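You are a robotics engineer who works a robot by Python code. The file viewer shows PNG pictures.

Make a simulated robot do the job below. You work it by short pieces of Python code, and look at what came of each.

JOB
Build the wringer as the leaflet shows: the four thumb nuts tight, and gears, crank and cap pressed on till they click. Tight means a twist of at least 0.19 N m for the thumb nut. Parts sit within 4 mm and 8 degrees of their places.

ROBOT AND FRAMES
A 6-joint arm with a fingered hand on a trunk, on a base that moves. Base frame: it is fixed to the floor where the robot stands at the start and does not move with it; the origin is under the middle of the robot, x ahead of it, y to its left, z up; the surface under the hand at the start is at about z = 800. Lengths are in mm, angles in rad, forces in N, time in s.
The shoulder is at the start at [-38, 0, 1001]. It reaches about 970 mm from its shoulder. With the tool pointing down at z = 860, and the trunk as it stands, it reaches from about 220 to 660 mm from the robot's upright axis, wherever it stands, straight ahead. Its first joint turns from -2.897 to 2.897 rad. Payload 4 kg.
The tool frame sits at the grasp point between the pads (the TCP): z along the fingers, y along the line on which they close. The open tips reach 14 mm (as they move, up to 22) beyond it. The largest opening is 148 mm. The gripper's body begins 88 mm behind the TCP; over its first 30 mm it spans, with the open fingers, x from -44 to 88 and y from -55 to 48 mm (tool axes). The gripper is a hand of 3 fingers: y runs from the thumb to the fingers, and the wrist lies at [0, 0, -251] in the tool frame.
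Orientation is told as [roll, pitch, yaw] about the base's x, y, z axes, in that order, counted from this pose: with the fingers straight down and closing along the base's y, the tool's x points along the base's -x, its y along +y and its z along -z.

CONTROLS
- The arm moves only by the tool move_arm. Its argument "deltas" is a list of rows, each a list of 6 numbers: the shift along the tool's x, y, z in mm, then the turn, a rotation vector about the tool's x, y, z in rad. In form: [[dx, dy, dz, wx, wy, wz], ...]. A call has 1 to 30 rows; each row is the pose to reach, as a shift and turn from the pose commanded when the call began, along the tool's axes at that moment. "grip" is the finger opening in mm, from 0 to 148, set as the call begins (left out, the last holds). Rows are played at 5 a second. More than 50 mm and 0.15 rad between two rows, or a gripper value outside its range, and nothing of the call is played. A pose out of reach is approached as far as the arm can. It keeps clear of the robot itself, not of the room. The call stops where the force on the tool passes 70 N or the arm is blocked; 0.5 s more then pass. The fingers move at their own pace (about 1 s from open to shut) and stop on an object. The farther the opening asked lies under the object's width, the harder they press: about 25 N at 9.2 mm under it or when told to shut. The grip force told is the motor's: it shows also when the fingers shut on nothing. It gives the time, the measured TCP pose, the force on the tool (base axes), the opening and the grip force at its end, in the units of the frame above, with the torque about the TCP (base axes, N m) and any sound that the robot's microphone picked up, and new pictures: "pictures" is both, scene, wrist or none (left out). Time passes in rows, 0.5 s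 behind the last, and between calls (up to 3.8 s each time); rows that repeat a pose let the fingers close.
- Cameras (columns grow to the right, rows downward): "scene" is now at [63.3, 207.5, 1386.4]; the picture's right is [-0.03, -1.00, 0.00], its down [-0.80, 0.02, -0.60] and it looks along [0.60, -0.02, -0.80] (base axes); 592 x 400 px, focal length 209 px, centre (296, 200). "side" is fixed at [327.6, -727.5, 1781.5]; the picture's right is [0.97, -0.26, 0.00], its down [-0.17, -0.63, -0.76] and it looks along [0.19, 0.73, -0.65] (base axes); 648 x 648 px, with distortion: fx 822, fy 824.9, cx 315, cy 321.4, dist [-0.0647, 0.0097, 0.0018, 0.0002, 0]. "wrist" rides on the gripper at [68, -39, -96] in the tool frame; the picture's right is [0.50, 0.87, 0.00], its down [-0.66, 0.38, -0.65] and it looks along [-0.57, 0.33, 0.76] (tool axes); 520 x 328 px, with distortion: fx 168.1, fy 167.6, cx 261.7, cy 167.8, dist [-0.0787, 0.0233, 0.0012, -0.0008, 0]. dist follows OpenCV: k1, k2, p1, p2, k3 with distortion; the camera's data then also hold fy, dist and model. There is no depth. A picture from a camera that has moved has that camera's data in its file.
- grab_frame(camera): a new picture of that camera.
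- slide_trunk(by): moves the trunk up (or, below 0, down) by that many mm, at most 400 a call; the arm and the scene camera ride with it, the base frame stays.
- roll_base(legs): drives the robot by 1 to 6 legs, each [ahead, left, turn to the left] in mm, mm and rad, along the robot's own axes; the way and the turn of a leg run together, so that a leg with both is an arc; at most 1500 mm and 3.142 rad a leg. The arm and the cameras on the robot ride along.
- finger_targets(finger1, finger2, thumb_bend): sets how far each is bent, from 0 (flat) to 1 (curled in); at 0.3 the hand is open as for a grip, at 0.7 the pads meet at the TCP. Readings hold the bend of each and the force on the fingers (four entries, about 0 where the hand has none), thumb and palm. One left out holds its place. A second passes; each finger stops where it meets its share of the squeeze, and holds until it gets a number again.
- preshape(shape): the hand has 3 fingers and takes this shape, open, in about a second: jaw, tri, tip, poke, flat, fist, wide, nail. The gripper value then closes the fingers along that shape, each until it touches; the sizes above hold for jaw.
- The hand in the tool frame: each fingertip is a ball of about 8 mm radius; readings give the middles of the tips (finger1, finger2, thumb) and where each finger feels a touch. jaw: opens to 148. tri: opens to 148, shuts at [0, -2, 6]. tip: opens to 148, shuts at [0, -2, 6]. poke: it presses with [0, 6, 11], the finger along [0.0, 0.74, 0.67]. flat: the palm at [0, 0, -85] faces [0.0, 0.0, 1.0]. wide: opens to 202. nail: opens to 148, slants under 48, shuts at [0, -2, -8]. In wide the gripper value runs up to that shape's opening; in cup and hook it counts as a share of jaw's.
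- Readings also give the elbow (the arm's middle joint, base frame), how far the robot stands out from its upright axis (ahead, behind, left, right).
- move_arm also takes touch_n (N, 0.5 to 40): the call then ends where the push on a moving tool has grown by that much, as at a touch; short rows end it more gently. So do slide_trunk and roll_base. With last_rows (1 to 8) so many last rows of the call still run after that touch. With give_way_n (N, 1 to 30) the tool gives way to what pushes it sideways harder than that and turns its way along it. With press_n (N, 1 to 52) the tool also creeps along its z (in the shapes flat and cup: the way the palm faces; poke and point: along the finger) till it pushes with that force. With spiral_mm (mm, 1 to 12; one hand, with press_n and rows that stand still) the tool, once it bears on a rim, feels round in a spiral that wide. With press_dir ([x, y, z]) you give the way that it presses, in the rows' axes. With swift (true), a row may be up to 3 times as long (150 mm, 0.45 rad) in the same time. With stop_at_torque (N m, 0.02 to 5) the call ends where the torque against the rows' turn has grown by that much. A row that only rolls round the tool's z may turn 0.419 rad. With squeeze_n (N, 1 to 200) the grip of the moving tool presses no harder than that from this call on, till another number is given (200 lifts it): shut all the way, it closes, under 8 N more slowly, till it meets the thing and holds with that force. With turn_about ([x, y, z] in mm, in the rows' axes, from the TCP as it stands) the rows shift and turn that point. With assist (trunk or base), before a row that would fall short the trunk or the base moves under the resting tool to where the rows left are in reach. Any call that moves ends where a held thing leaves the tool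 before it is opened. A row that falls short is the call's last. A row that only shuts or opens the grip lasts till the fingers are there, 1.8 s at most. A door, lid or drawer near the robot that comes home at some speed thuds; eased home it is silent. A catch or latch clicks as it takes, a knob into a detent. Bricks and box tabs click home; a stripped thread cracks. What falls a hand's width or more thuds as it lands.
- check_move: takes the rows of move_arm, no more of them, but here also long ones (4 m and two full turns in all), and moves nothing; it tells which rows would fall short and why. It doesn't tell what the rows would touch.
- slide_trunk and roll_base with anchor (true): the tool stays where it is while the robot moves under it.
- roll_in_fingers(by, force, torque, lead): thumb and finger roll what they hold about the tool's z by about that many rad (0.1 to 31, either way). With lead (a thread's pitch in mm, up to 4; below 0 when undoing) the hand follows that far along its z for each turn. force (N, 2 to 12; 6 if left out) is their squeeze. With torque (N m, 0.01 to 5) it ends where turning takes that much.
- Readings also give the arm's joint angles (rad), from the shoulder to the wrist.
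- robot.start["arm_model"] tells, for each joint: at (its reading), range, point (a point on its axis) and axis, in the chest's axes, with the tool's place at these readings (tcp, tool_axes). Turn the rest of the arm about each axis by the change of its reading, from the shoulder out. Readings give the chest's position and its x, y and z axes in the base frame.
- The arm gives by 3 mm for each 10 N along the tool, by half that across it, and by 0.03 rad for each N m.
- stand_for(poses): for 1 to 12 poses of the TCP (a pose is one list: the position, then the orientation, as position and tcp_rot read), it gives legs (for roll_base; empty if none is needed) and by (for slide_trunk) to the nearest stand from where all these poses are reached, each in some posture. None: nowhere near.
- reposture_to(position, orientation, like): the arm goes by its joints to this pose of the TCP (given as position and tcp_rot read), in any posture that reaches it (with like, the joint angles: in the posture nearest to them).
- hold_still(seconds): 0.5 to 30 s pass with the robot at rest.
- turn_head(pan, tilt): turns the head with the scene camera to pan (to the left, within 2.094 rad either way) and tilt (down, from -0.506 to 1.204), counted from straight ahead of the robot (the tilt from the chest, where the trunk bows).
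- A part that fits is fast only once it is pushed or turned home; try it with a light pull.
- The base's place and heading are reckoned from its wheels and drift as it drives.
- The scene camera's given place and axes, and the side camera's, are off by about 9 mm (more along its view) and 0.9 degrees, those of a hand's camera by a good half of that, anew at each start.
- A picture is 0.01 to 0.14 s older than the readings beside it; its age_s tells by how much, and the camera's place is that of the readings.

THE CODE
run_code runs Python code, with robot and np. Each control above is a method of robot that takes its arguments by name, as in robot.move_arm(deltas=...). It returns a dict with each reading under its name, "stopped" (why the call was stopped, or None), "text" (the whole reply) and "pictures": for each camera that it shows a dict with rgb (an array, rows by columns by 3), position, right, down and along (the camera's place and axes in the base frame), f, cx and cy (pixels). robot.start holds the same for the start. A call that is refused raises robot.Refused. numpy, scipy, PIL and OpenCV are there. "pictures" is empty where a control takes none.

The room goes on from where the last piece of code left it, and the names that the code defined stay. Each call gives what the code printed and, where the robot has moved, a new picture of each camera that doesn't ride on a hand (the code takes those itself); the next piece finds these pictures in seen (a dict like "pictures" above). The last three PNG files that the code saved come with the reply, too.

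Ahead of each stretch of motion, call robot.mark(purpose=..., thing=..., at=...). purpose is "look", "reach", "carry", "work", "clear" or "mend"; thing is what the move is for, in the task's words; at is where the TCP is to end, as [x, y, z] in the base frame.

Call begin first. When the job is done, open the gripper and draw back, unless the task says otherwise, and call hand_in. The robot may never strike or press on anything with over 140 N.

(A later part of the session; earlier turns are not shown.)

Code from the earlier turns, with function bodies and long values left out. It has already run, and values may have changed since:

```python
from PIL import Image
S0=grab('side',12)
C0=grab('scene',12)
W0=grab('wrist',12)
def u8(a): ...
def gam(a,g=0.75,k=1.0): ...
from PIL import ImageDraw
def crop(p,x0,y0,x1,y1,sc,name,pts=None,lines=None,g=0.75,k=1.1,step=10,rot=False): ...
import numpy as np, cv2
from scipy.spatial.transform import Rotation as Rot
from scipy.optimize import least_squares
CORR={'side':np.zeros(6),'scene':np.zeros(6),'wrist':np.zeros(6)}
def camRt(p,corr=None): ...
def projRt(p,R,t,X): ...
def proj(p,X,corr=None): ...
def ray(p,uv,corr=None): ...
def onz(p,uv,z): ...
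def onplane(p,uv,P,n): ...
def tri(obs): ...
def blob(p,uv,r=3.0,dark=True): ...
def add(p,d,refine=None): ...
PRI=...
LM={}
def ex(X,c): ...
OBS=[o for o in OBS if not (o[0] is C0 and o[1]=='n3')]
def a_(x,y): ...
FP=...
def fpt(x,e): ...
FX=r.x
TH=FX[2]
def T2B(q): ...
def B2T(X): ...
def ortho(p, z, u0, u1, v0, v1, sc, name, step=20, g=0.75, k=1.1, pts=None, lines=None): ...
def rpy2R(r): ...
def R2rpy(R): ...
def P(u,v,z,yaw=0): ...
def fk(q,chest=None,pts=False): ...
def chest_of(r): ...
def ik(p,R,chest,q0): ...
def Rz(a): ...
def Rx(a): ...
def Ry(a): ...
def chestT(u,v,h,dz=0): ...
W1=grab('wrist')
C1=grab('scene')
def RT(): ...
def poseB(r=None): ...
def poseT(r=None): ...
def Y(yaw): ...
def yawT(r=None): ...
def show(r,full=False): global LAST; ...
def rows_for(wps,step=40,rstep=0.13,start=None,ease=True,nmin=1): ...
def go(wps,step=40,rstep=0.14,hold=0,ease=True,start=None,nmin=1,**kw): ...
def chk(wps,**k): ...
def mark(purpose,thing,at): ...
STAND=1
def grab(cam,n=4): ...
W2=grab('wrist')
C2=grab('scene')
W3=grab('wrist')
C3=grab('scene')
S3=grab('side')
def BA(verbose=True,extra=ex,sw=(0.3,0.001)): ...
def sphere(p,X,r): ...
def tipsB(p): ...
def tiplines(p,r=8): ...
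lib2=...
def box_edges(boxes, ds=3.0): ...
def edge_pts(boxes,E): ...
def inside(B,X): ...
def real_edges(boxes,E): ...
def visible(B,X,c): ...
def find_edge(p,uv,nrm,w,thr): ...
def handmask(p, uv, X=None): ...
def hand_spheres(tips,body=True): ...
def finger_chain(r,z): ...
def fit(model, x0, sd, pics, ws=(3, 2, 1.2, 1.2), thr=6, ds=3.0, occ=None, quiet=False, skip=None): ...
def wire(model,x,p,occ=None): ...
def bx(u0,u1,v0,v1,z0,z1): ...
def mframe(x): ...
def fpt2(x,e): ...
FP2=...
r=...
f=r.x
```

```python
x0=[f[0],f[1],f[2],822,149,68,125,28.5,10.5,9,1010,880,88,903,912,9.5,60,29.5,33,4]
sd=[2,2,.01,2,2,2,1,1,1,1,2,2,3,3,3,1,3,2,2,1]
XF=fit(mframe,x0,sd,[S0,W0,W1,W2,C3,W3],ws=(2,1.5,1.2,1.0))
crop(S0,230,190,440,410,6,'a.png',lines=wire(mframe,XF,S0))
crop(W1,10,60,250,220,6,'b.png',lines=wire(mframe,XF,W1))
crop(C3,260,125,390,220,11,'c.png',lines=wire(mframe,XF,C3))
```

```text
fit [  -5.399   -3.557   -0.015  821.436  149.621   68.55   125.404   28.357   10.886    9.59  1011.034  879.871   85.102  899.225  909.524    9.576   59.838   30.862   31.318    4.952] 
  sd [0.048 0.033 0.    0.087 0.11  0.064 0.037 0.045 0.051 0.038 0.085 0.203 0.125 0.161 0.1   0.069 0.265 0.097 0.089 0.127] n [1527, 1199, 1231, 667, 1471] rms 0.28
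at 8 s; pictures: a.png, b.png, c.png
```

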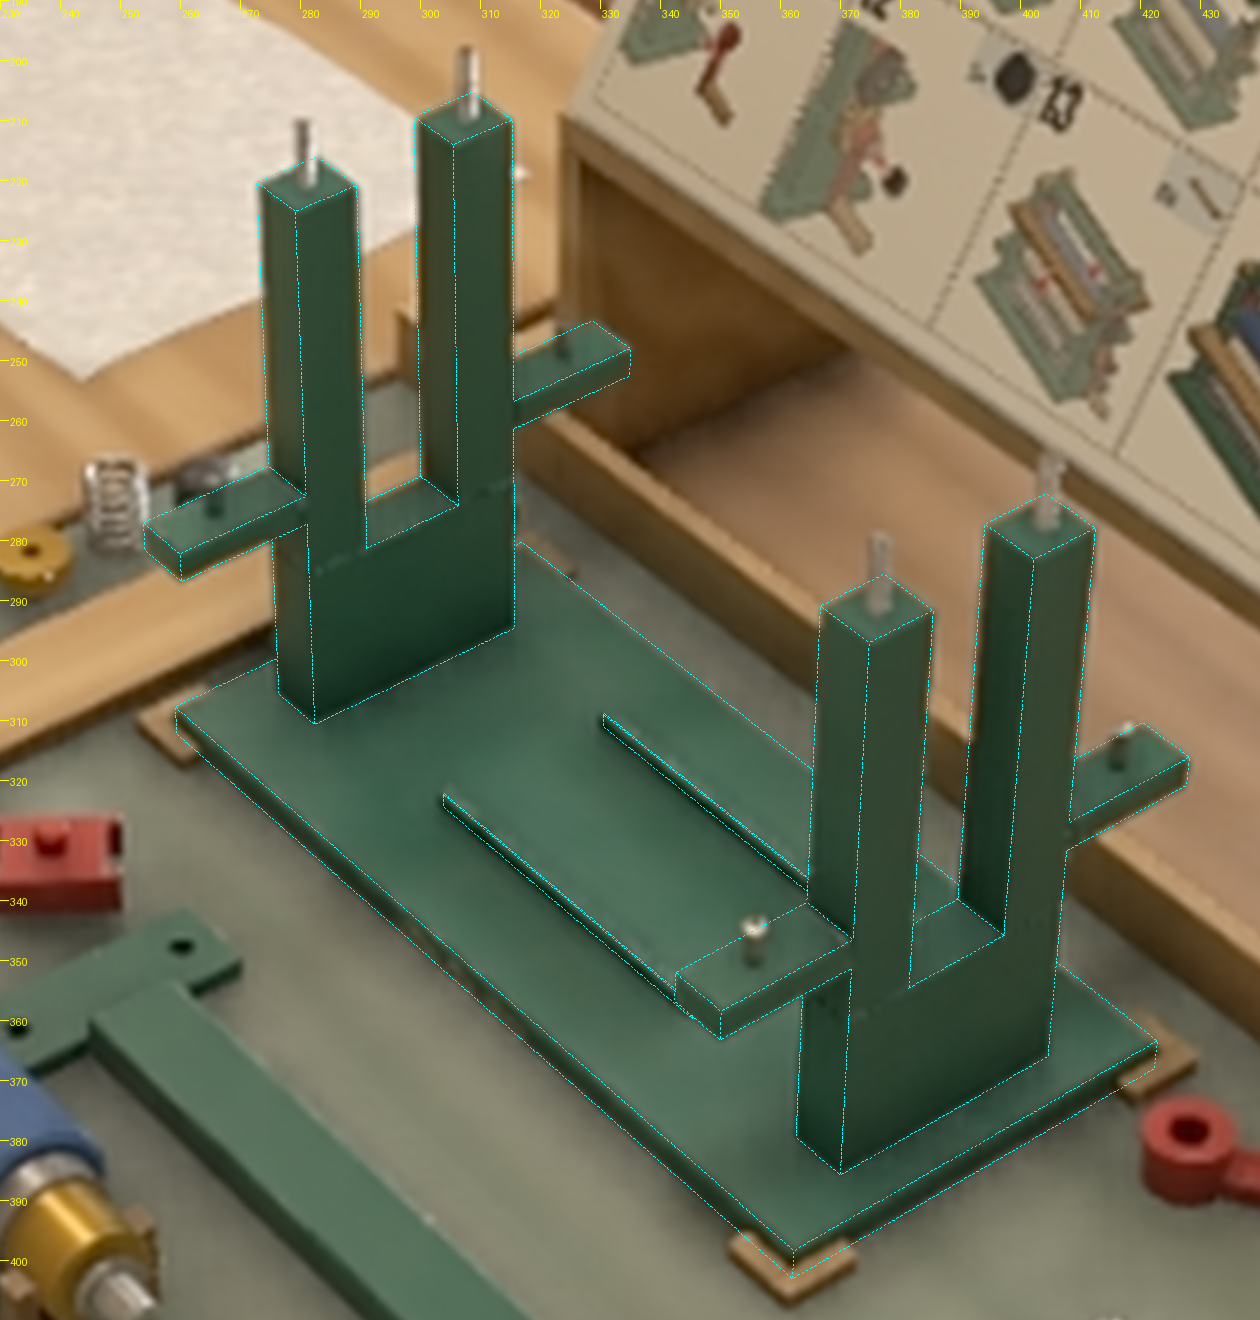

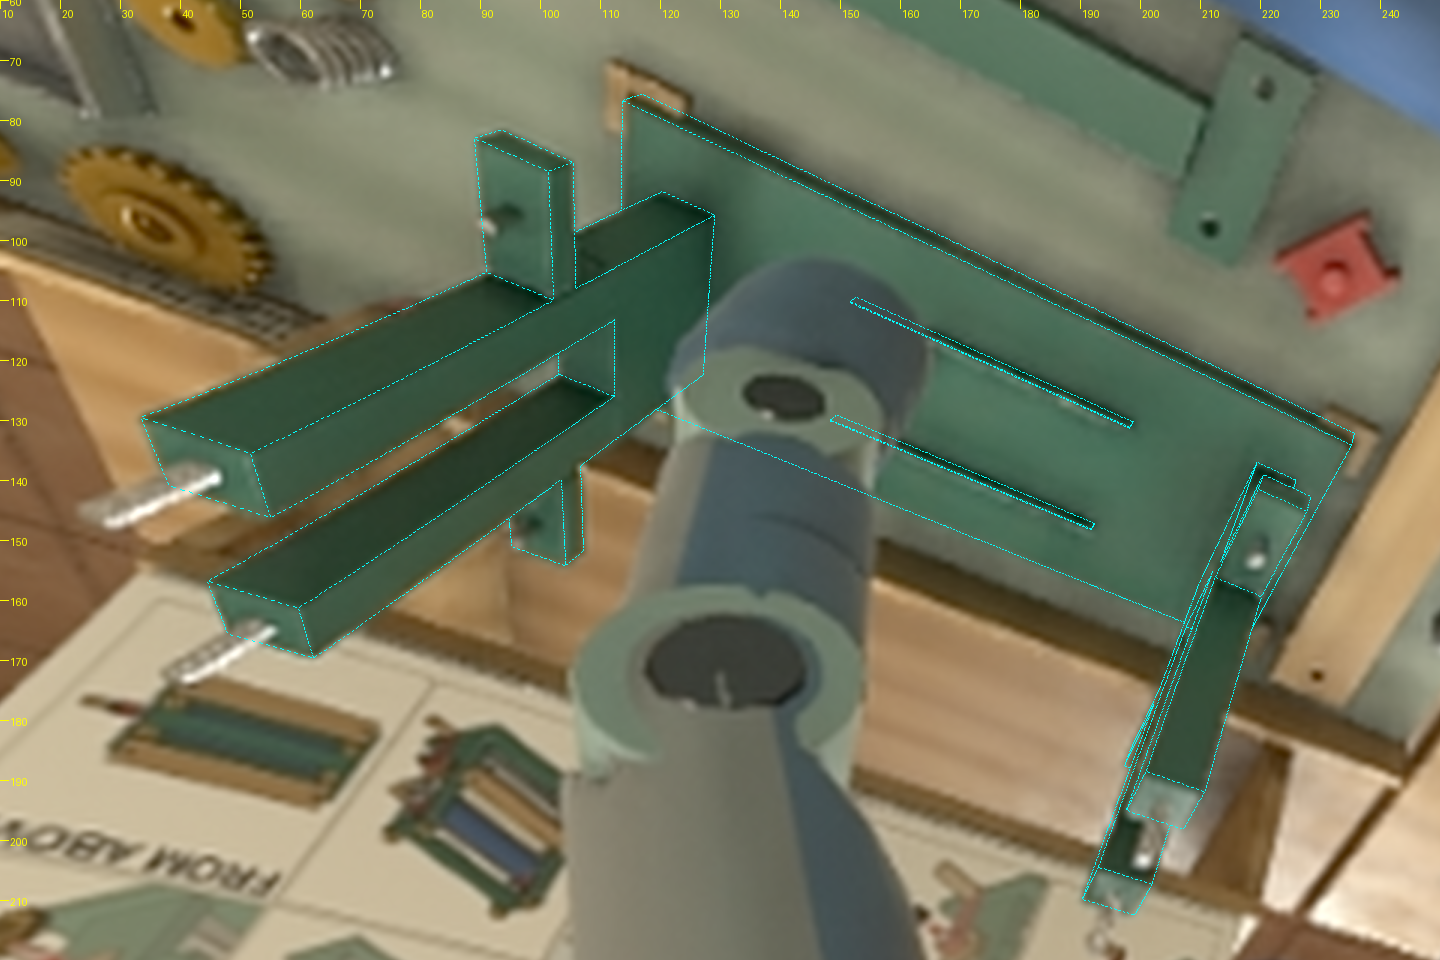

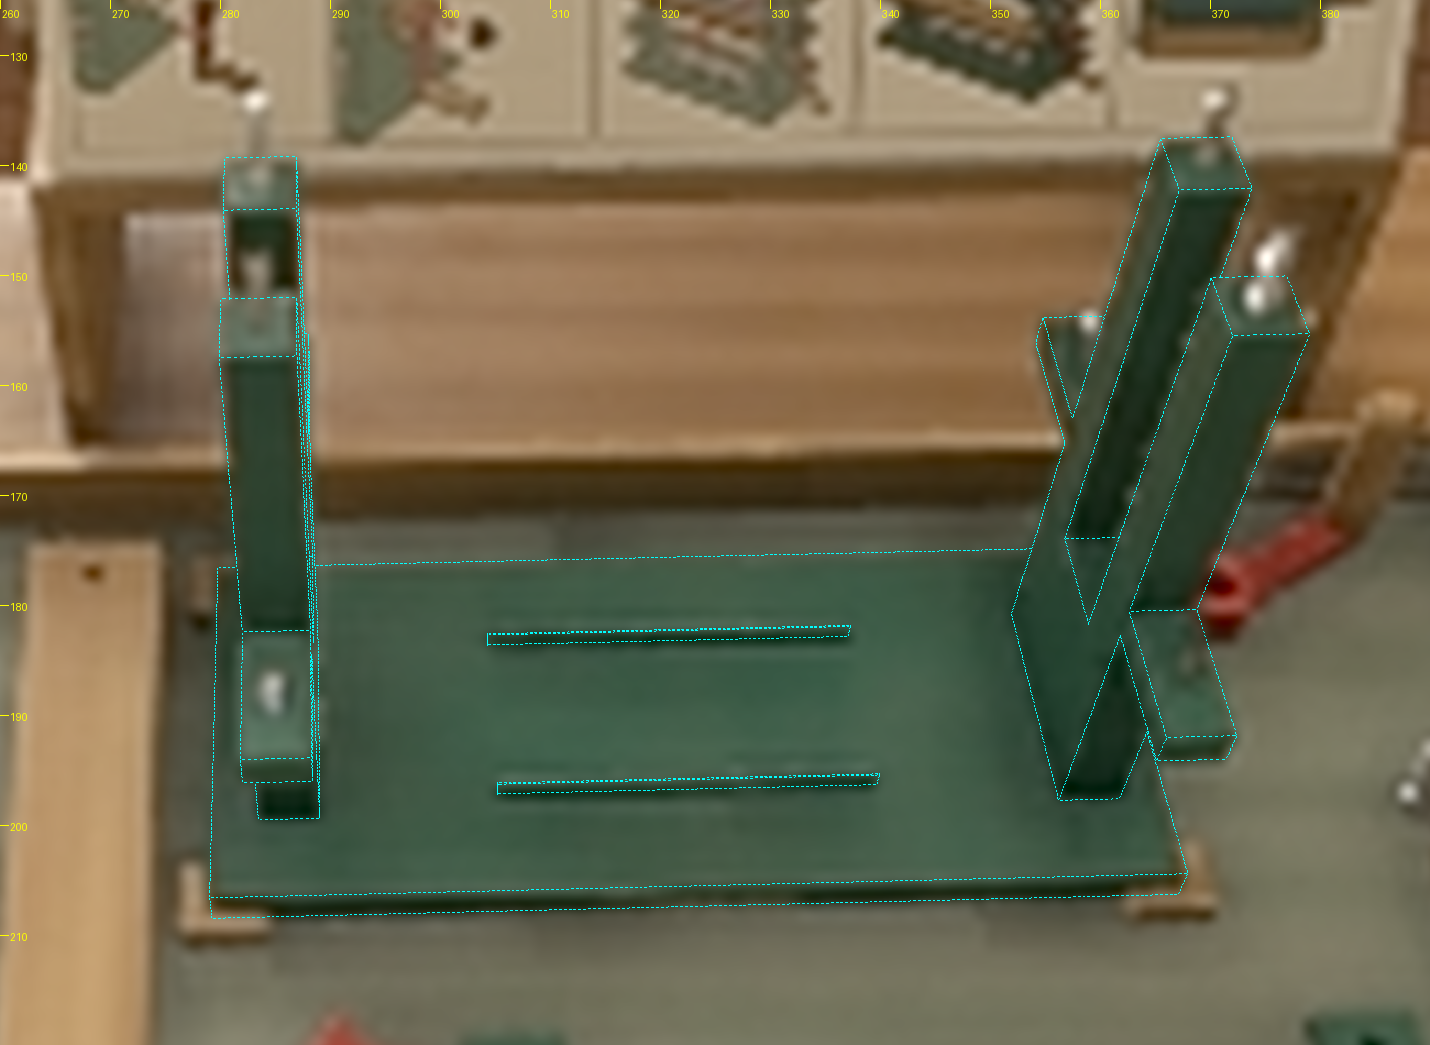

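```python
O=T2B([XF[0],XF[1],0]); TH=TH+XF[2]; XF[:3]=0; print(O,TH)
FB=mframe(XF)[0]
def mtray(x):
    u,v,z,th,hl,hw,h,t=x
    return [bx(-hl,hl,-hw,hw,0,2),bx(-hl,hl,-hw,-hw+t,2,h),bx(-hl,hl,hw-t,hw,2,h),bx(-hl,-hl+t,-hw+t,hw-t,2,h),bx(hl-t,hl,-hw+t,hw-t,2,h)],Rz(th),np.array([u,v,z])
def c_(x,y): return np.array([230+x/5,360+y/5])
cs=np.array([B2T(onz(S0,c_(*q),825)) for q in [(680,681),(806,803),(1352,428),(1226,326)]]); print(cs.round(1))
XT=fit(mtray,[*cs.mean(0)[:2],811.5,0,114,28,14,2.5],[3,3,2,.02,3,2,2,1],[S0,W2,C2,W3],occ=FB)
crop(W3,180,0,350,200,6,'a.png',lines=wire(mtray,XT,W3))
crop(S0,280,490,380,580,14,'b.png',step=5)
ortho(C2,825,-380,-200,-400,-250,8,'c.png',step=10)
for k in LM: print(k,B2T(LM[k]).round(1))
```

```text
[650.71673662 339.52270644   0.        ] 0.3898632359714826
[[-195.1 -308.   825. ]
 [-194.6 -363.   825. ]
 [  32.8 -362.4  825. ]
 [  32.8 -308.2  825. ]]
fit [ -81.737 -335.321  807.896    0.002  113.935   27.064   16.129    0.147] 
  sd [0.063 0.024 0.104 0.    0.066 0.032 0.119 0.05 ] n [577, 542, 462, 530] rms 0.32
BLf [-127.8   60.1  817.8]
BLn [-186.1   60.1  817.8]
BRf [-128.1 -190.8  817.8]
BRn [-186.  -191.2  817.8]
bRf [ -72.8 -254.   819.7]
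bRn [-323.2 -254.   819.8]
bLn [-181.1  189.4  819.8]
n1 [-166.5  242.9  823.4]
n2 [-61.2 242.  823.5]
n3 [ -21.4 -279.1  823.2]
_gB [-302.5 -188.   824.3]
_matNL [-353.7  258.9  810.5]
bLf [ 70.1 192.2 819.8]
n4 [  76.3 -362.4  822.9]
_gG [  75.1 -309.7  824.5]
at 8 s; pictures: a.png, b.png, c.png
```

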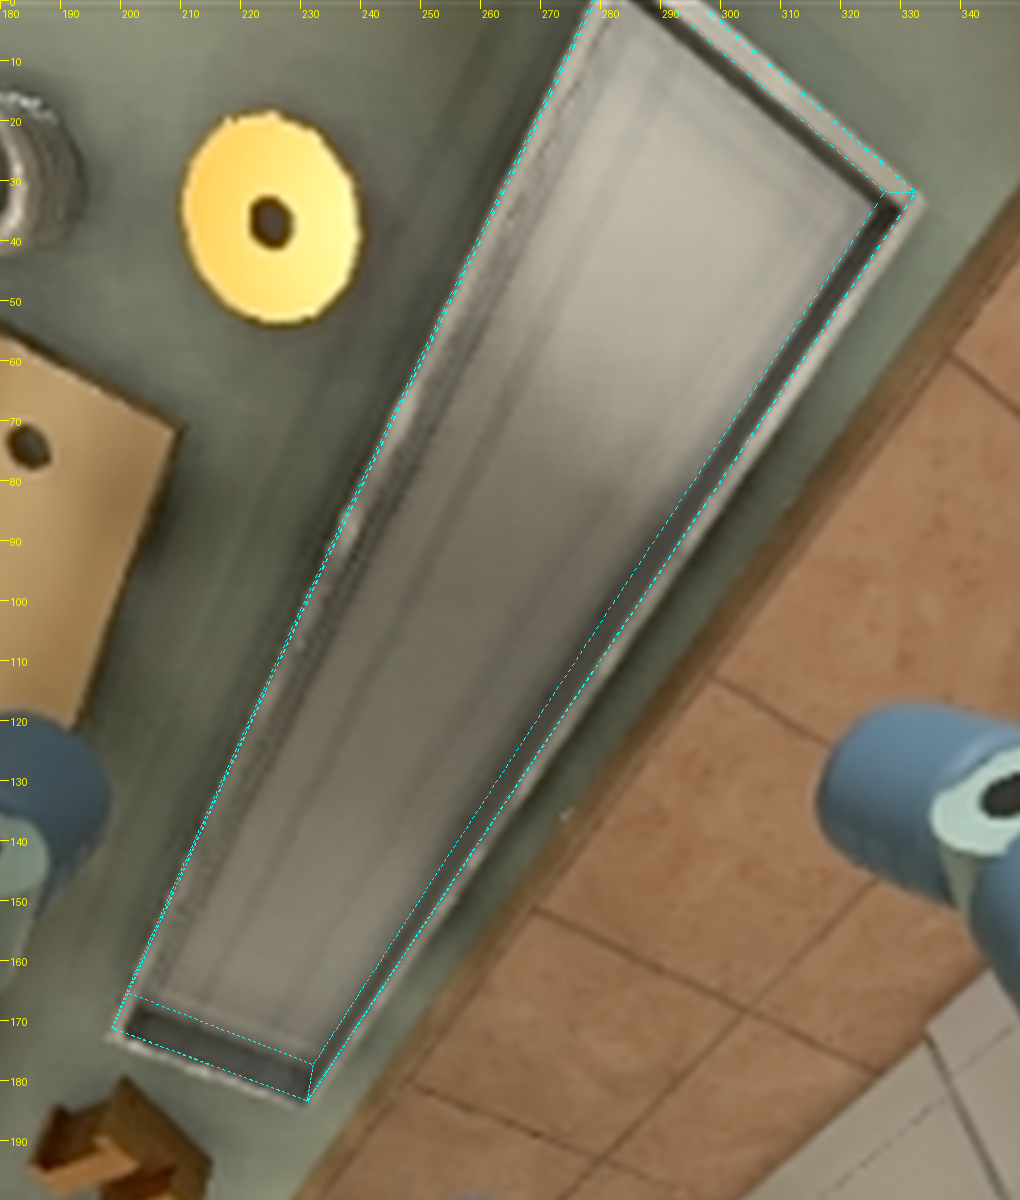

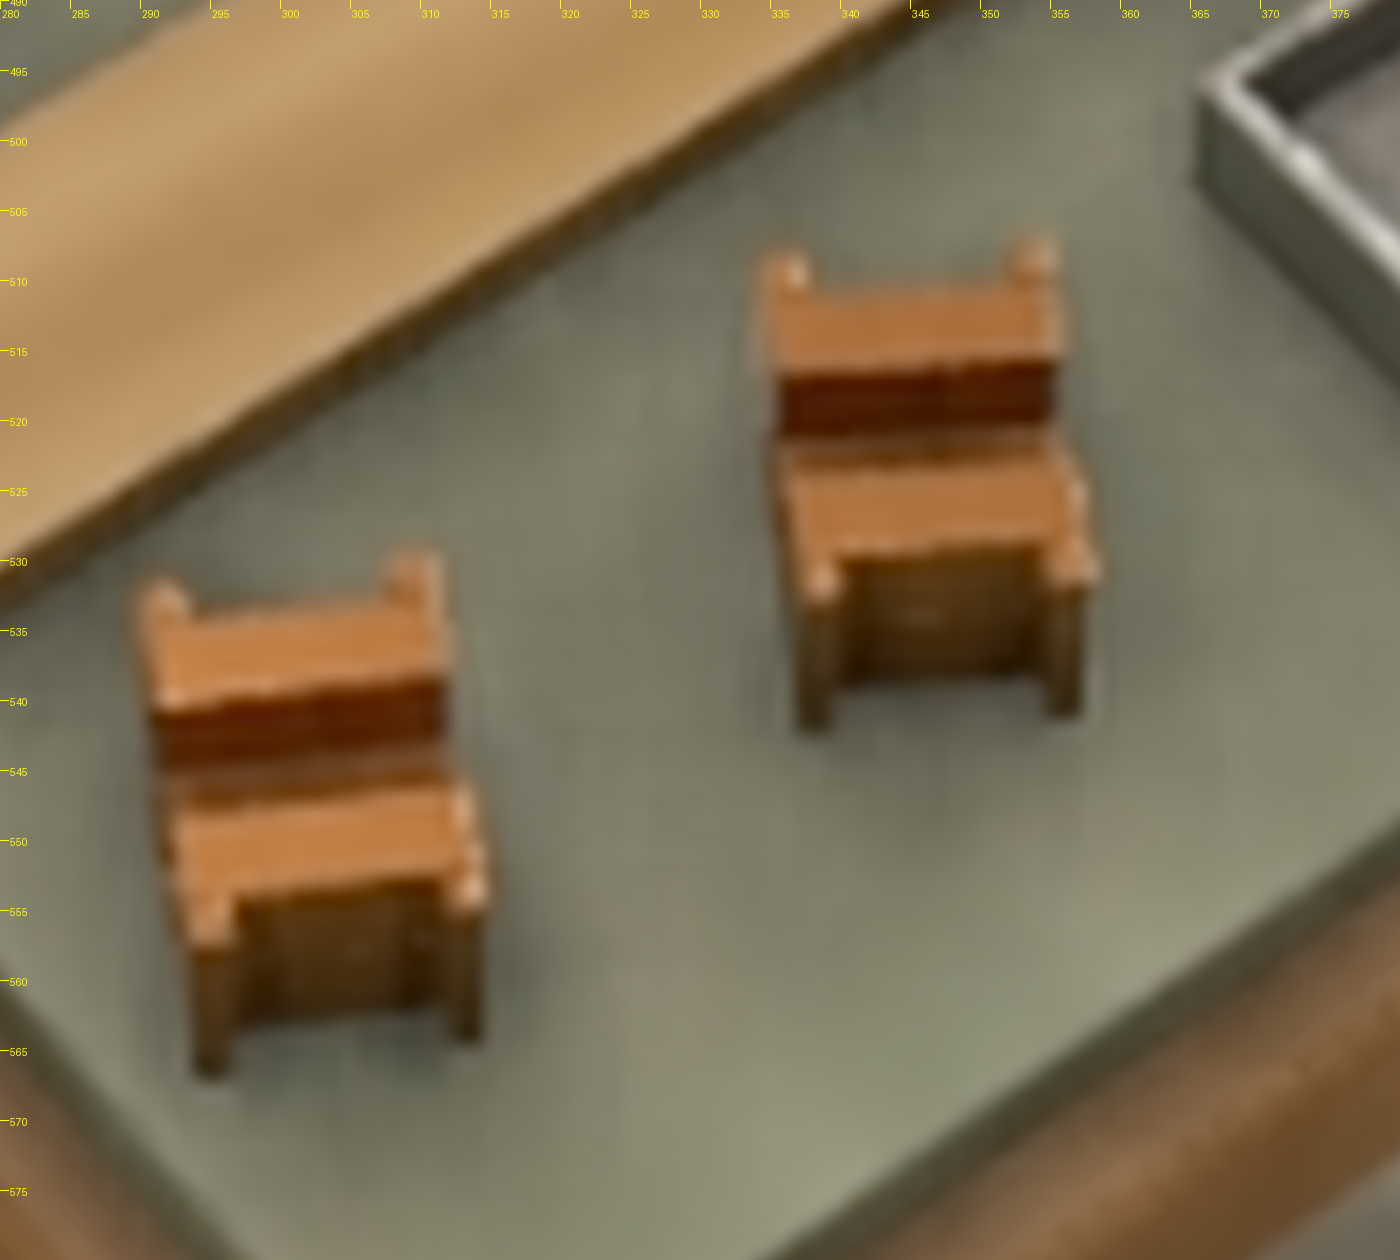

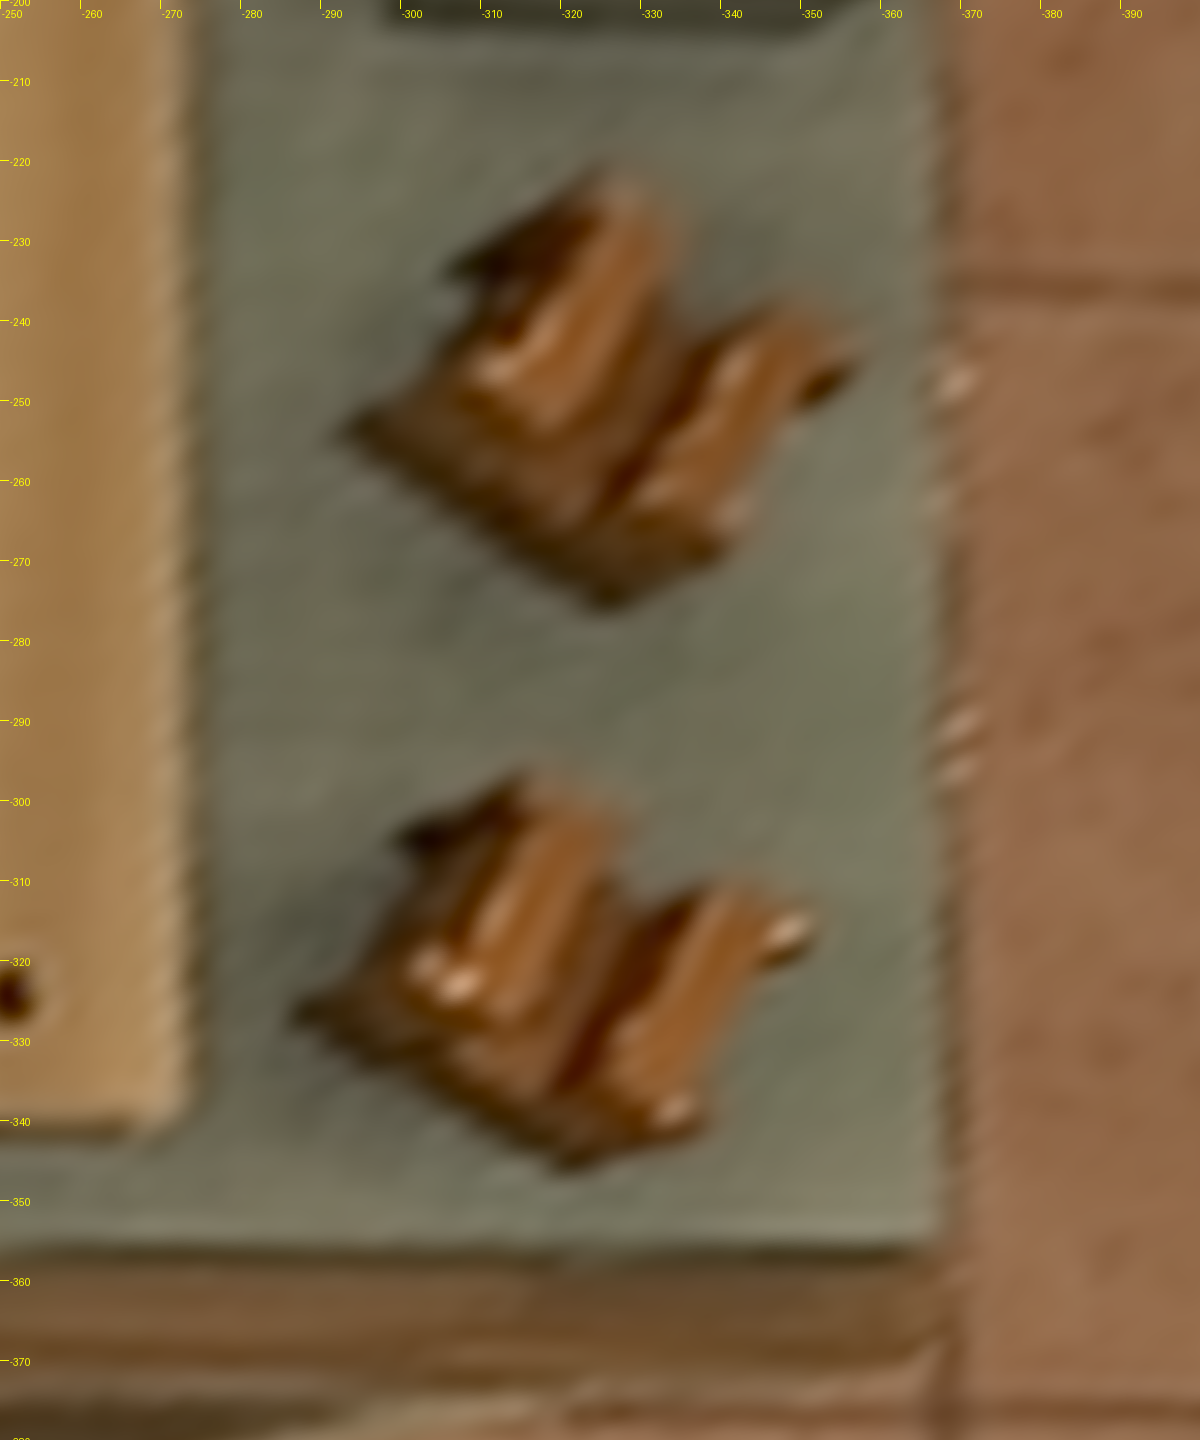

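```python
def toolpt(p,uv,e,off):
    pp,RR=p['tcp']; n=np.array([-e[1],e[0],0]); 
    X=onplane(p,np.array(uv,float),pp+RR@(n*off),RR@n); q=RR.T@(X-pp); return np.array([q@e,q[2]])
eT=np.array([0,-1.,0]); e1=np.array([.866,.5,0])
for p,d in [(W1,[(422,378),(393,513),(1111,374),(1139,510)]),(W2,[(471,399),(355,513),(1086,387),(1164,513)]),(W3,[(521,420),(373,513),(1048,397),(1143,511)])]:
    d=np.array(d)/3
    print(np.hypot(*p['tips'][:,:2].T).round(1),p['tips'][:,2])
    for off in (9,10,11):
        print('  ',off,'thumb',toolpt(p,d[0],eT,off).round(1),toolpt(p,d[1],eT,off).round(1),'f1',toolpt(p,d[2],e1,-off).round(1),toolpt(p,d[3],e1,-off).round(1))
def fview(p,e,off,name,sc=8):
    pp,RR=p['tcp']; n=np.array([-e[1],e[0],0])
    r,z=np.meshgrid(np.arange(0,120,1/sc),np.arange(-100,30,1/sc))
    X=pp+(r[...,None]*e+z[...,None]*np.array([0,0,1.])+n*off)@RR.T
    uv=proj(p,X).astype(np.float32)
    out=cv2.remap(p['rgb'].astype(np.float32),uv[...,0],uv[...,1],cv2.INTER_LANCZOS4)
    im=Image.fromarray(u8(gam(out))); d=ImageDraw.Draw(im)
    for k in range(0,120,10): d.line([(k*sc,0),(k*sc,130*sc)],fill=(255,255,0,60)); d.text((k*sc+2,2),str(k),fill=(255,255,0))
    for k in range(-100,30,10): d.line([(0,(k+100)*sc),(120*sc,(k+100)*sc)],fill=(255,255,0)); d.text((2,(k+100)*sc+2),str(k),fill=(255,255,0))
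    im.save(name)
fview(W3,e1,0,'a.png'); fview(C3,np.array([-.866,.5,0]),0,'b.png')
```

```text
[81.8 81.5 82. ] [5.6 6.6 5.3]
   9 thumb [ 77.6 -18.2] [ 65.8 -48.8] f1 [ 76.8 -19.2] [ 65.7 -49.8]
   10 thumb [ 77.  -19.4] [ 65.4 -49.6] f1 [ 76.3 -20.5] [ 65.4 -50.6]
   11 thumb [ 76.4 -20.6] [ 65.1 -50.3] f1 [ 75.8 -21.7] [ 65.1 -51.4]
[68.  68.3 67.4] [5.8 6.5 6. ]
   9 thumb [ 69.8 -14.7] [ 70.7 -47.5] f1 [ 72.8 -15.7] [ 68.6 -48.3]
   10 thumb [ 69.4 -15.9] [ 70.3 -48.2] f1 [ 72.4 -17. ] [ 68.3 -49. ]
   11 thumb [ 68.9 -17.1] [ 69.8 -49. ] f1 [ 71.9 -18.3] [ 67.9 -49.8]
[58.  58.1 58. ] [5.3 6.4 6.6]
   9 thumb [ 59.7 -16.7] [ 68.3 -48.1] f1 [ 66.  -15.8] [ 66.1 -48.4]
   10 thumb [ 59.4 -17.9] [ 67.8 -48.9] f1 [ 65.7 -17.1] [ 65.8 -49.2]
   11 thumb [ 59.2 -19.2] [ 67.4 -49.6] f1 [ 65.3 -18.4] [ 65.5 -50. ]
at 8 s; pictures: a.png, b.png
```

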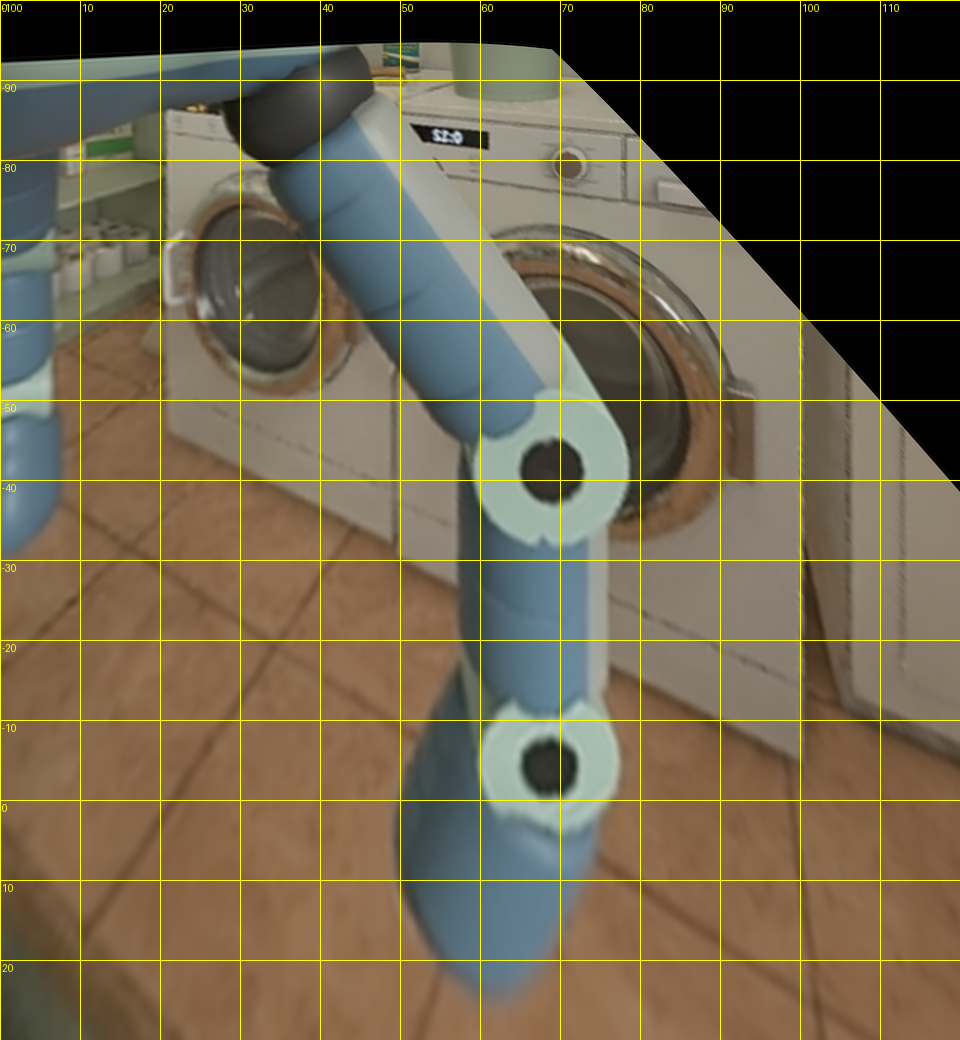

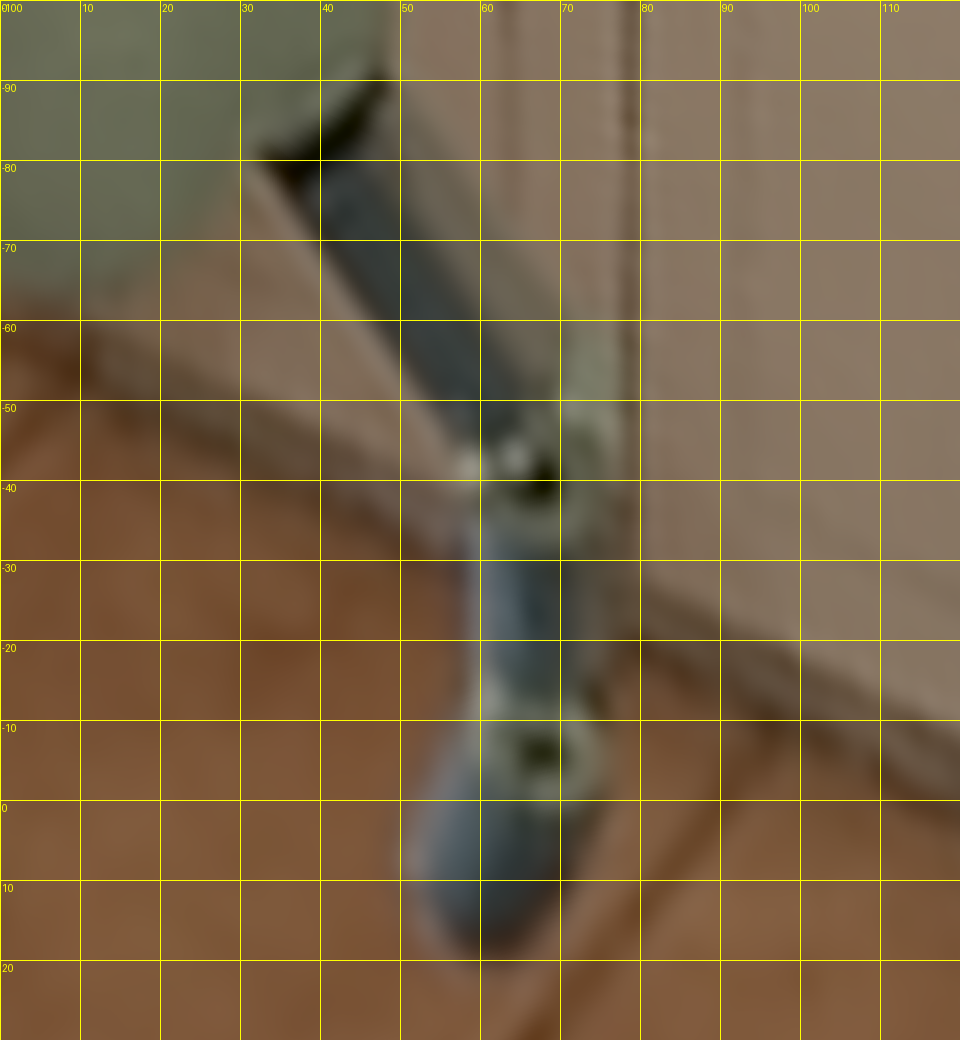

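```python
def finger_chain(r,z):
    k=np.interp(r,[8,58,68,82],[45,66,69,65.5]); kz=np.interp(r,[8,58,82],[-42,-49,-50])
    return [np.array([35,-92.]),np.array([k,kz]),np.array([r+np.interp(r,[8,58,82],[14,6,-5]),-17]),np.array([r,z])]
def line(d,step,n_back=0,back=None,**kw):
    """straight table-frame shift d in rows of 'step' mm; optional back-off vector after touch"""
    p,R=poseT(); d=np.array(d,float); n=max(1,int(np.ceil(np.linalg.norm(d)/step)))
    rows=[np.r_[R.T@d*(i+1)/n,0,0,0] for i in range(n)]
    if back is not None:
        rows.append(np.r_[R.T@(d+np.array(back,float)),0,0,0]); kw['last_rows']=1
    return show(robot.move_arm(deltas=np.round(rows,3).tolist(),**kw))
mark('reach','tray',[-81.5,-348,826])
go([([-81.5,-348.3,870],Y(-np.pi)),([-81.5,-348.3,834],Y(-np.pi))],step=25)
W4=grab('wrist')
r=line([0,0,-14],1.0,touch_n=1.5); print(r['text'][:300])
```

```text
t 9.6 T [ -80.1 -346.9  835. ] rpy [-0.003  0.003  3.14 ] F [-0.7  0.5 -0.4] M [0.02 0.04 0.02] open 98.2 gf 0.0 stop None
   tips [[50.0, 29.3, 5.3], [-50.5, 28.8, 6.4], [0.0, -58.0, 6.6]] bend [0.43, 0.43, 0.44] ff [0.0, 0.0, 0.0, 0.0, 0.1, 0.0] q [0.49 0.43 1.69 0.12 0.85 1.02]
    joints allow a turn about the tool's z of [1.92, -4.014]
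t 12.1 T [ -80.9 -347.7  827.8] rpy [-0.001  0.003  3.141] F [0.5 0.4 0.2] M [-0.06  0.04  0.02] open 98.2 gf 0.0 stop stopped in row 10: the force on the tool changed by as much as was asked; the commanded pose now lies on the row's line, as far along as the tool got
   tips [[50.0, 29.3, 5.3], [-50.5, 28.8, 6.4], [0.0, -58.0, 6.6]] bend [0.43, 0.43, 0.44] ff [0.1, 0.7, 0.1, 0.0, 0.1, 0.0] q [0.49 0.44 1.7  0.13 0.83 1.02]
    touch [None, [-53.4, 28.4, 15.5], None]
    joints allow a turn about the tool's z of [1.92, -4.014]
    stopped in row 10 the force on the tool changed by as much as was asked; the commanded pose now lies on the row's line, as far along as the tool got
time: 12.1
position: [708.0, -12.8, 827.8]
tcp_rot: [-0.001, 0.003, -2.752]
contact_force: [0.3, 0.6, 0.2]
moment: [-0.07, 0.01, 0.02]
opening: 98.2
grip_force: 0.0
shape: jaw
bend: [0.43, 0.43, 0.44]
finger forces: [0.1, 0.7, 0.1, 0.0, 0.1, 0.0]
fingertips: [[50.0, 29.3, 5.3], [-50.5, 28.8, 6.4], [
at 12 s; pictures: scene, side
```

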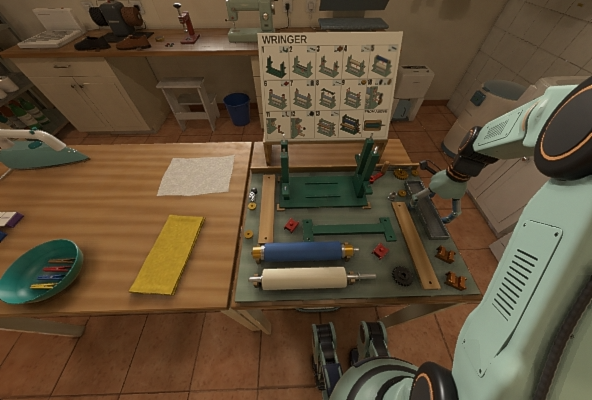

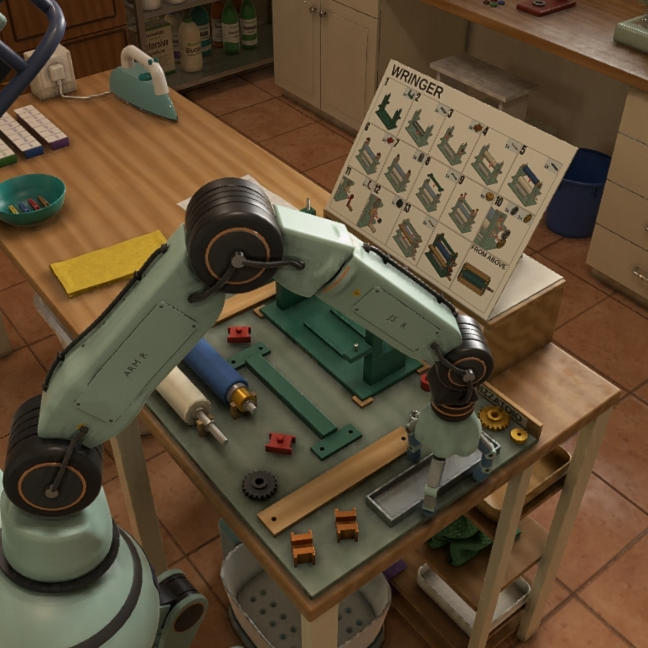

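```python
ZT=812.0
def still(n=1,d=(0,0,0),**kw):
    p,R=poseT(); return show(robot.move_arm(deltas=[np.r_[R.T@np.array(d,float),0,0,0].round(3).tolist()]*n,**kw))
r=still(3,d=(0,0,0.7),grip=60,squeeze_n=12)
W5=grab('wrist')
XT2=XT.copy(); XT2[2:]=[811,0,114,28,14,2.5]
crop(W5,0,0,520,328,3,'a.png',lines=wire(mtray,XT2,W5),step=20)
```

```text
t 13.8 T [ -81.5 -347.7  828.3] rpy [-0.003  0.003 -3.14 ] F [ 0.1 -0.4  0.9] M [0.04 0.   0.1 ] open 67.0 gf 12.2 stop None
   tips [[28.8, 19.3, 5.0], [-29.9, 19.9, 5.0], [0.4, -45.4, 5.5]] bend [0.56, 0.55, 0.5] ff [8.1, 8.5, 0.0, 0.0, 15.6, 0.0] q [0.49 0.44 1.7  0.13 0.83 1.02]
    mean force [0.02, -0.41, 0.06]
    touch [[28.9, 15.2, 4.9], [-29.4, 15.1, 4.4], [0.1, -40.6, 5.4]]
    joints allow a turn about the tool's z of [1.92, -4.014]
at 14 s; pictures: scene, side, a.png
```

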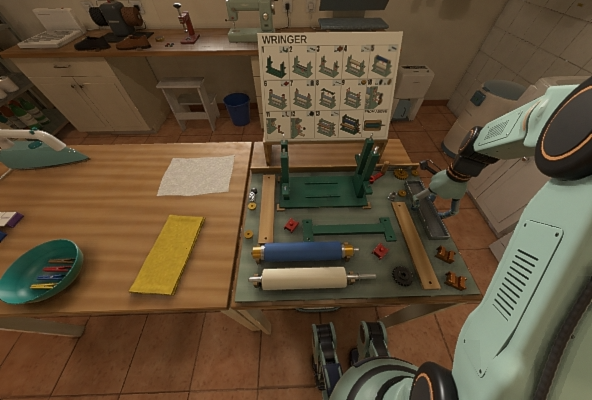

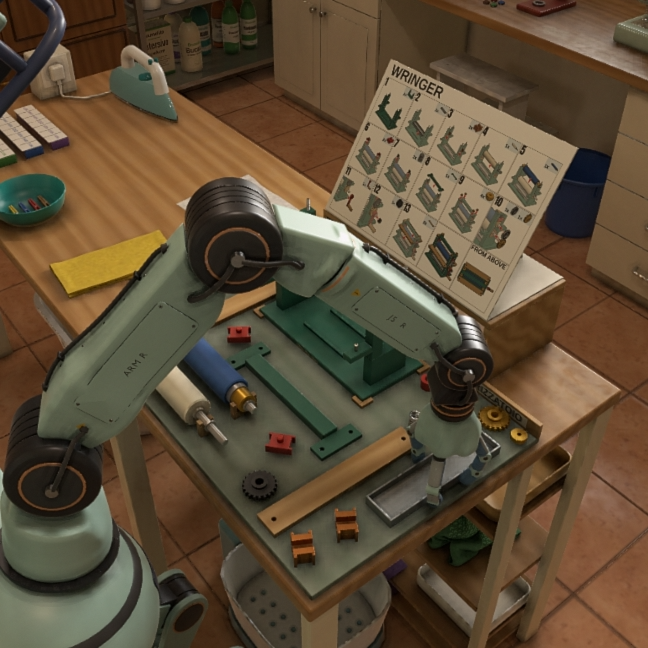

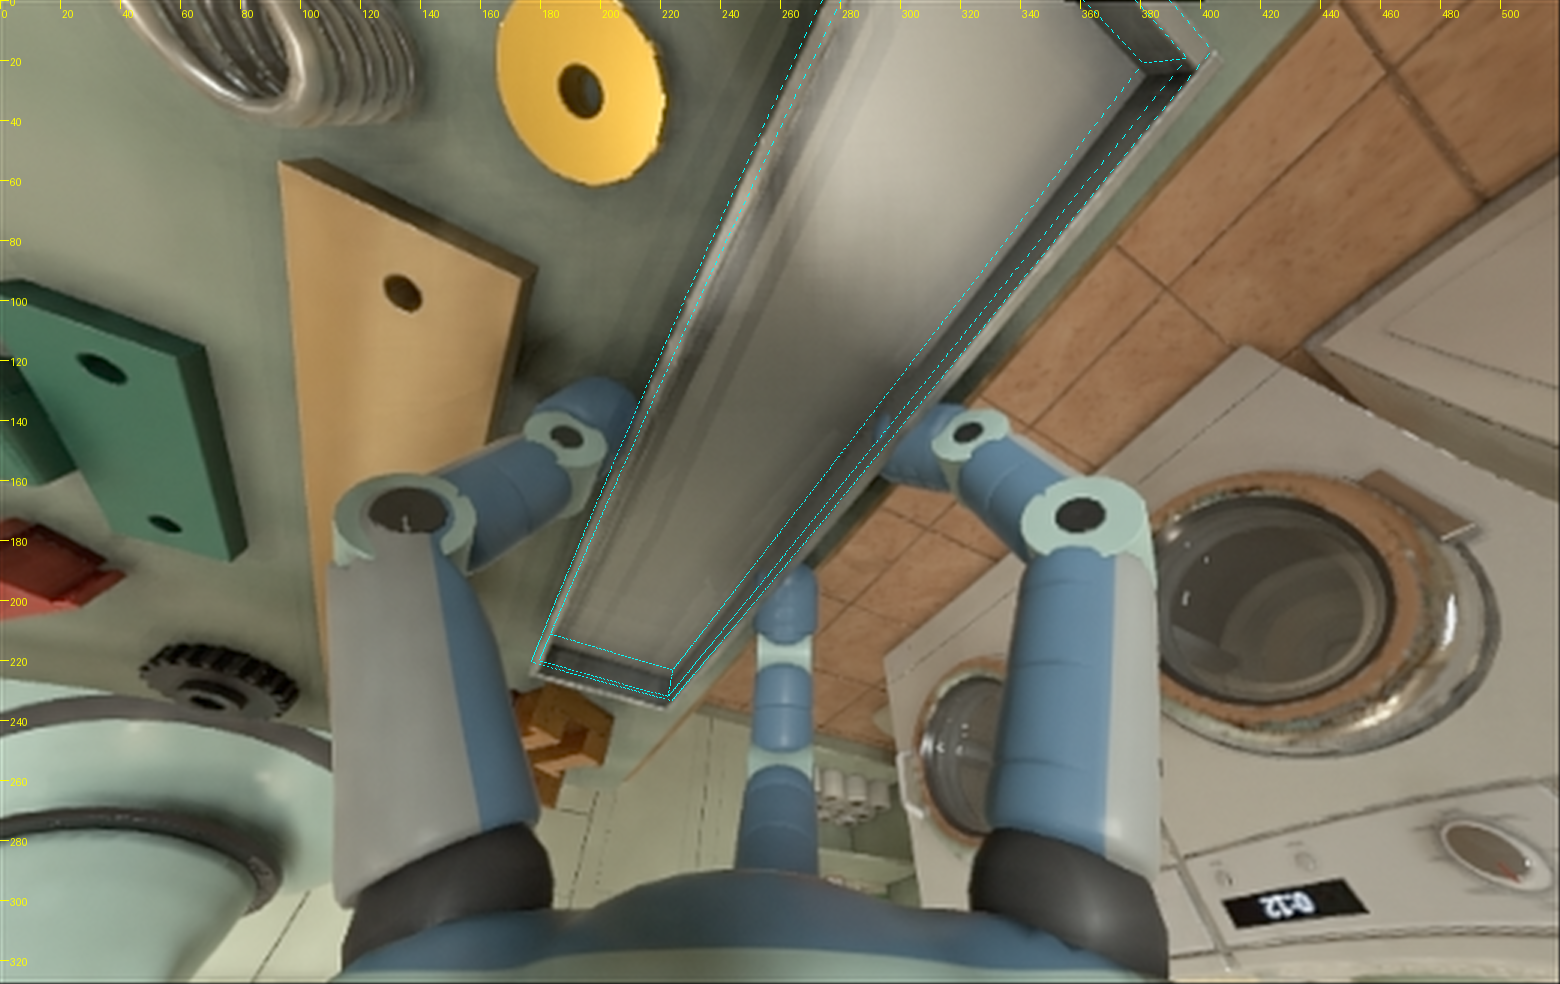

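```python
add(W5,dict(_n3=(580/3,90/3)))
OBS[-1]=(W5,'n3',OBS[-1][2])
add(W5,dict(bRf=(403/3,293/3),BRf=(101/3,368/3),BRn=(164/3,524/3)))
def ex2(X,c): return np.r_[ex(X,c),(X['bRf'][2]-820.2)/0.5]
BA(True,extra=ex2)
mark('carry','tray',[12.7,0,838])
wa=[([-81.5,-347.7,880],Y(-np.pi)),([-80,-305,1015],Y(-2.9)),([-50,-190,1078],Y(-2.35)),([12.7,0,1066],Y(-np.pi/2))]
chk(wa)
go(wa)
W6=grab('wrist'); C6=grab('scene'); S6=grab('side')
crop(W6,0,0,520,328,3,'a.png',lines=wire(mframe,XF,W6),step=20)
```

```text
side [-7.9995 -8.4978 -7.2511  0.0103  0.003   0.0081] sd [3.7783 4.6815 3.5979 0.0033 0.0028 0.0027]
scene [ -9.9746   5.1532 -14.119    0.0028   0.0027   0.0126] sd [2.7408 2.3838 1.5602 0.0034 0.0038 0.0025]
wrist [ 3.2536 -4.9504 -6.8442  0.0068 -0.0032  0.0119] sd [0.9459 0.9524 0.9943 0.0027 0.0027 0.0023]
stands [ 0.27  0.05 -0.4 ] cost 24.4215989977735 104
scene 0 [ 2.706   1.8536 -0.0416 -0.0002  0.0004 -0.0038]
wrist 0 [ 2.8324  1.1963 -0.1119 -0.0002  0.0001 -0.0042]
wrist 1 [-0.1467 -0.121  -0.0031 -0.0007  0.0006 -0.0002]
wrist 1 [ 0.1575 -0.0072  0.1413 -0.0002 -0.0011  0.0005]
wrist 1 [-0.1827  0.0189  0.2335  0.0001  0.0009  0.0001]
scene 1 [ 0.0274  0.0432  0.0429  0.0004 -0.0002 -0.0003]
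wrist 1 [ 0.1422  0.064  -0.279  -0.     -0.0006 -0.0003]
BLf [-127.8   59.6  818.4] [0.8 0.7 0.7] [[0.2, -0.2], [-0.0, 0.2], [0.1, -0.2], [0.0, -0.0], [0.1, 0.2]]
BLn [-186.    59.7  818.4] [0.8 0.7 0.7] [[0.1, -0.1], [0.1, -0.0], [0.0, -0.1]]
BRf [-128.3 -190.8  818.3] [0.6 0.5 0.6] [[0.0, 0.0], [-0.0, -0.1], [-0.0, 0.0], [-0.1, 0.1], [-0.1, 0.0], [0.2, 0.0], [0.0, -0.1]]
BRn [-186.1 -191.   818.4] [0.5 0.4 0.6] [[0.1, -0.0], [-0.1, 0.0], [-0.1, 0.0], [-0.0, -0.1], [-0.1, 0.2], [-0.1, -0.0], [0.1, -0.1]]
bRf [ -73.2 -253.9  820.2] [0.7 0.6 0.5] [[-0.1, -0.0], [0.3, -0.1], [-0.1, -0.1], [-0.1, -0.0], [0.0, 0.1], [-0.1, -0.2]]
bRn [-323.  -253.6  820.3] [0.7 0.6 0.7] [[-0.0, 0.0], [0.1, 0.1], [-0.0, 0.1], [-0.1, -0.0]]
bLn [-180.9  188.6  820.3] [1.  0.9 0.7] [[0.1, 0.0], [0.0, 0.1], [-0.0, -0.0], [0.0, -0.0], [-0.1, 0.0]]
n1 [-166.3  242.   824.1] [1.1 1.1 0.8] [[0.1, 0.0], [-0.0, 0.1], [-0.0, 0.0], [0.1, -0.0], [0.0, 0.0]]
n2 [-61.2 241.  824.2] [1.3 1.2 0.9] [[0.1, -0.0], [-0.1, 0.1], [-0.1, -0.2], [0.0, -0.0], [-0.0, -0.1]]
n3 [ -21.9 -278.8  823.9] [0.8 0.8 0.7] [[-0.1, -0.1], [-0.1, -0.2], [0.1, -0.0], [0.2, 0.1], [0.0, -0.1], [0.0, 0.1]]
n4 [  75.4 -362.2  823.7] [1.4 1.3 1.2] [[0.0, -0.0], [-0.0, -0.0]]
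_gB [-302.3 -187.7  824.8] [0.5 0.5 0.8] [[-0.1, -0.0], [-0.1, 0.1], [0.2, 0.0], [0.0, 0.1], [0.3, 0.0]]
_gG [  74.3 -309.6  825.2] [1.3 1.3 1.2] [[-0.1, 0.2], [0.3, 0.3]]
_matNL [-353.   258.1  811. ] [1.2 1.5 1.8] [[-0.7, 0.2], [0.1, -0.2], [-0.1, 0.3], [-0.2, -0.3]]
bLf [ 70.  191.3 820.3] [1.7 1.4 0.8] [[0.0, -0.0], [0.0, -0.1], [0.0, -0.0], [0.0, -0.1]]
17 every row is in reach
fingertips at the last pose, as now bent (base frame): [[670.0, 379.0, 1059.0], [692.0, 325.0, 1059.0], [620.0, 327.0, 1058.0]]
t 17.4 T [  12.8    2.  1064.9] rpy [-0.005 -0.007 -1.571] F [-0.4  0.1 -2. ] M [-0.03 -0.04  0.  ] open 67.8 gf 12.2 stop None
   tips [[29.9, 18.9, 5.1], [-29.6, 18.9, 4.9], [-0.1, -47.3, 5.6]] bend [0.56, 0.55, 0.49] ff [8.7, 8.7, 0.0, 0.0, 17.4, 0.0] q [-0.22  0.38  1.04 -0.05  1.53  0.23]
    touch [[30.5, 14.2, 5.3], [-30.0, 13.5, 4.7], [0.1, -42.0, 6.1]]
    joints allow a turn about the tool's z of [2.793, -3.142]
at 17 s; pictures: scene, side, a.png
```

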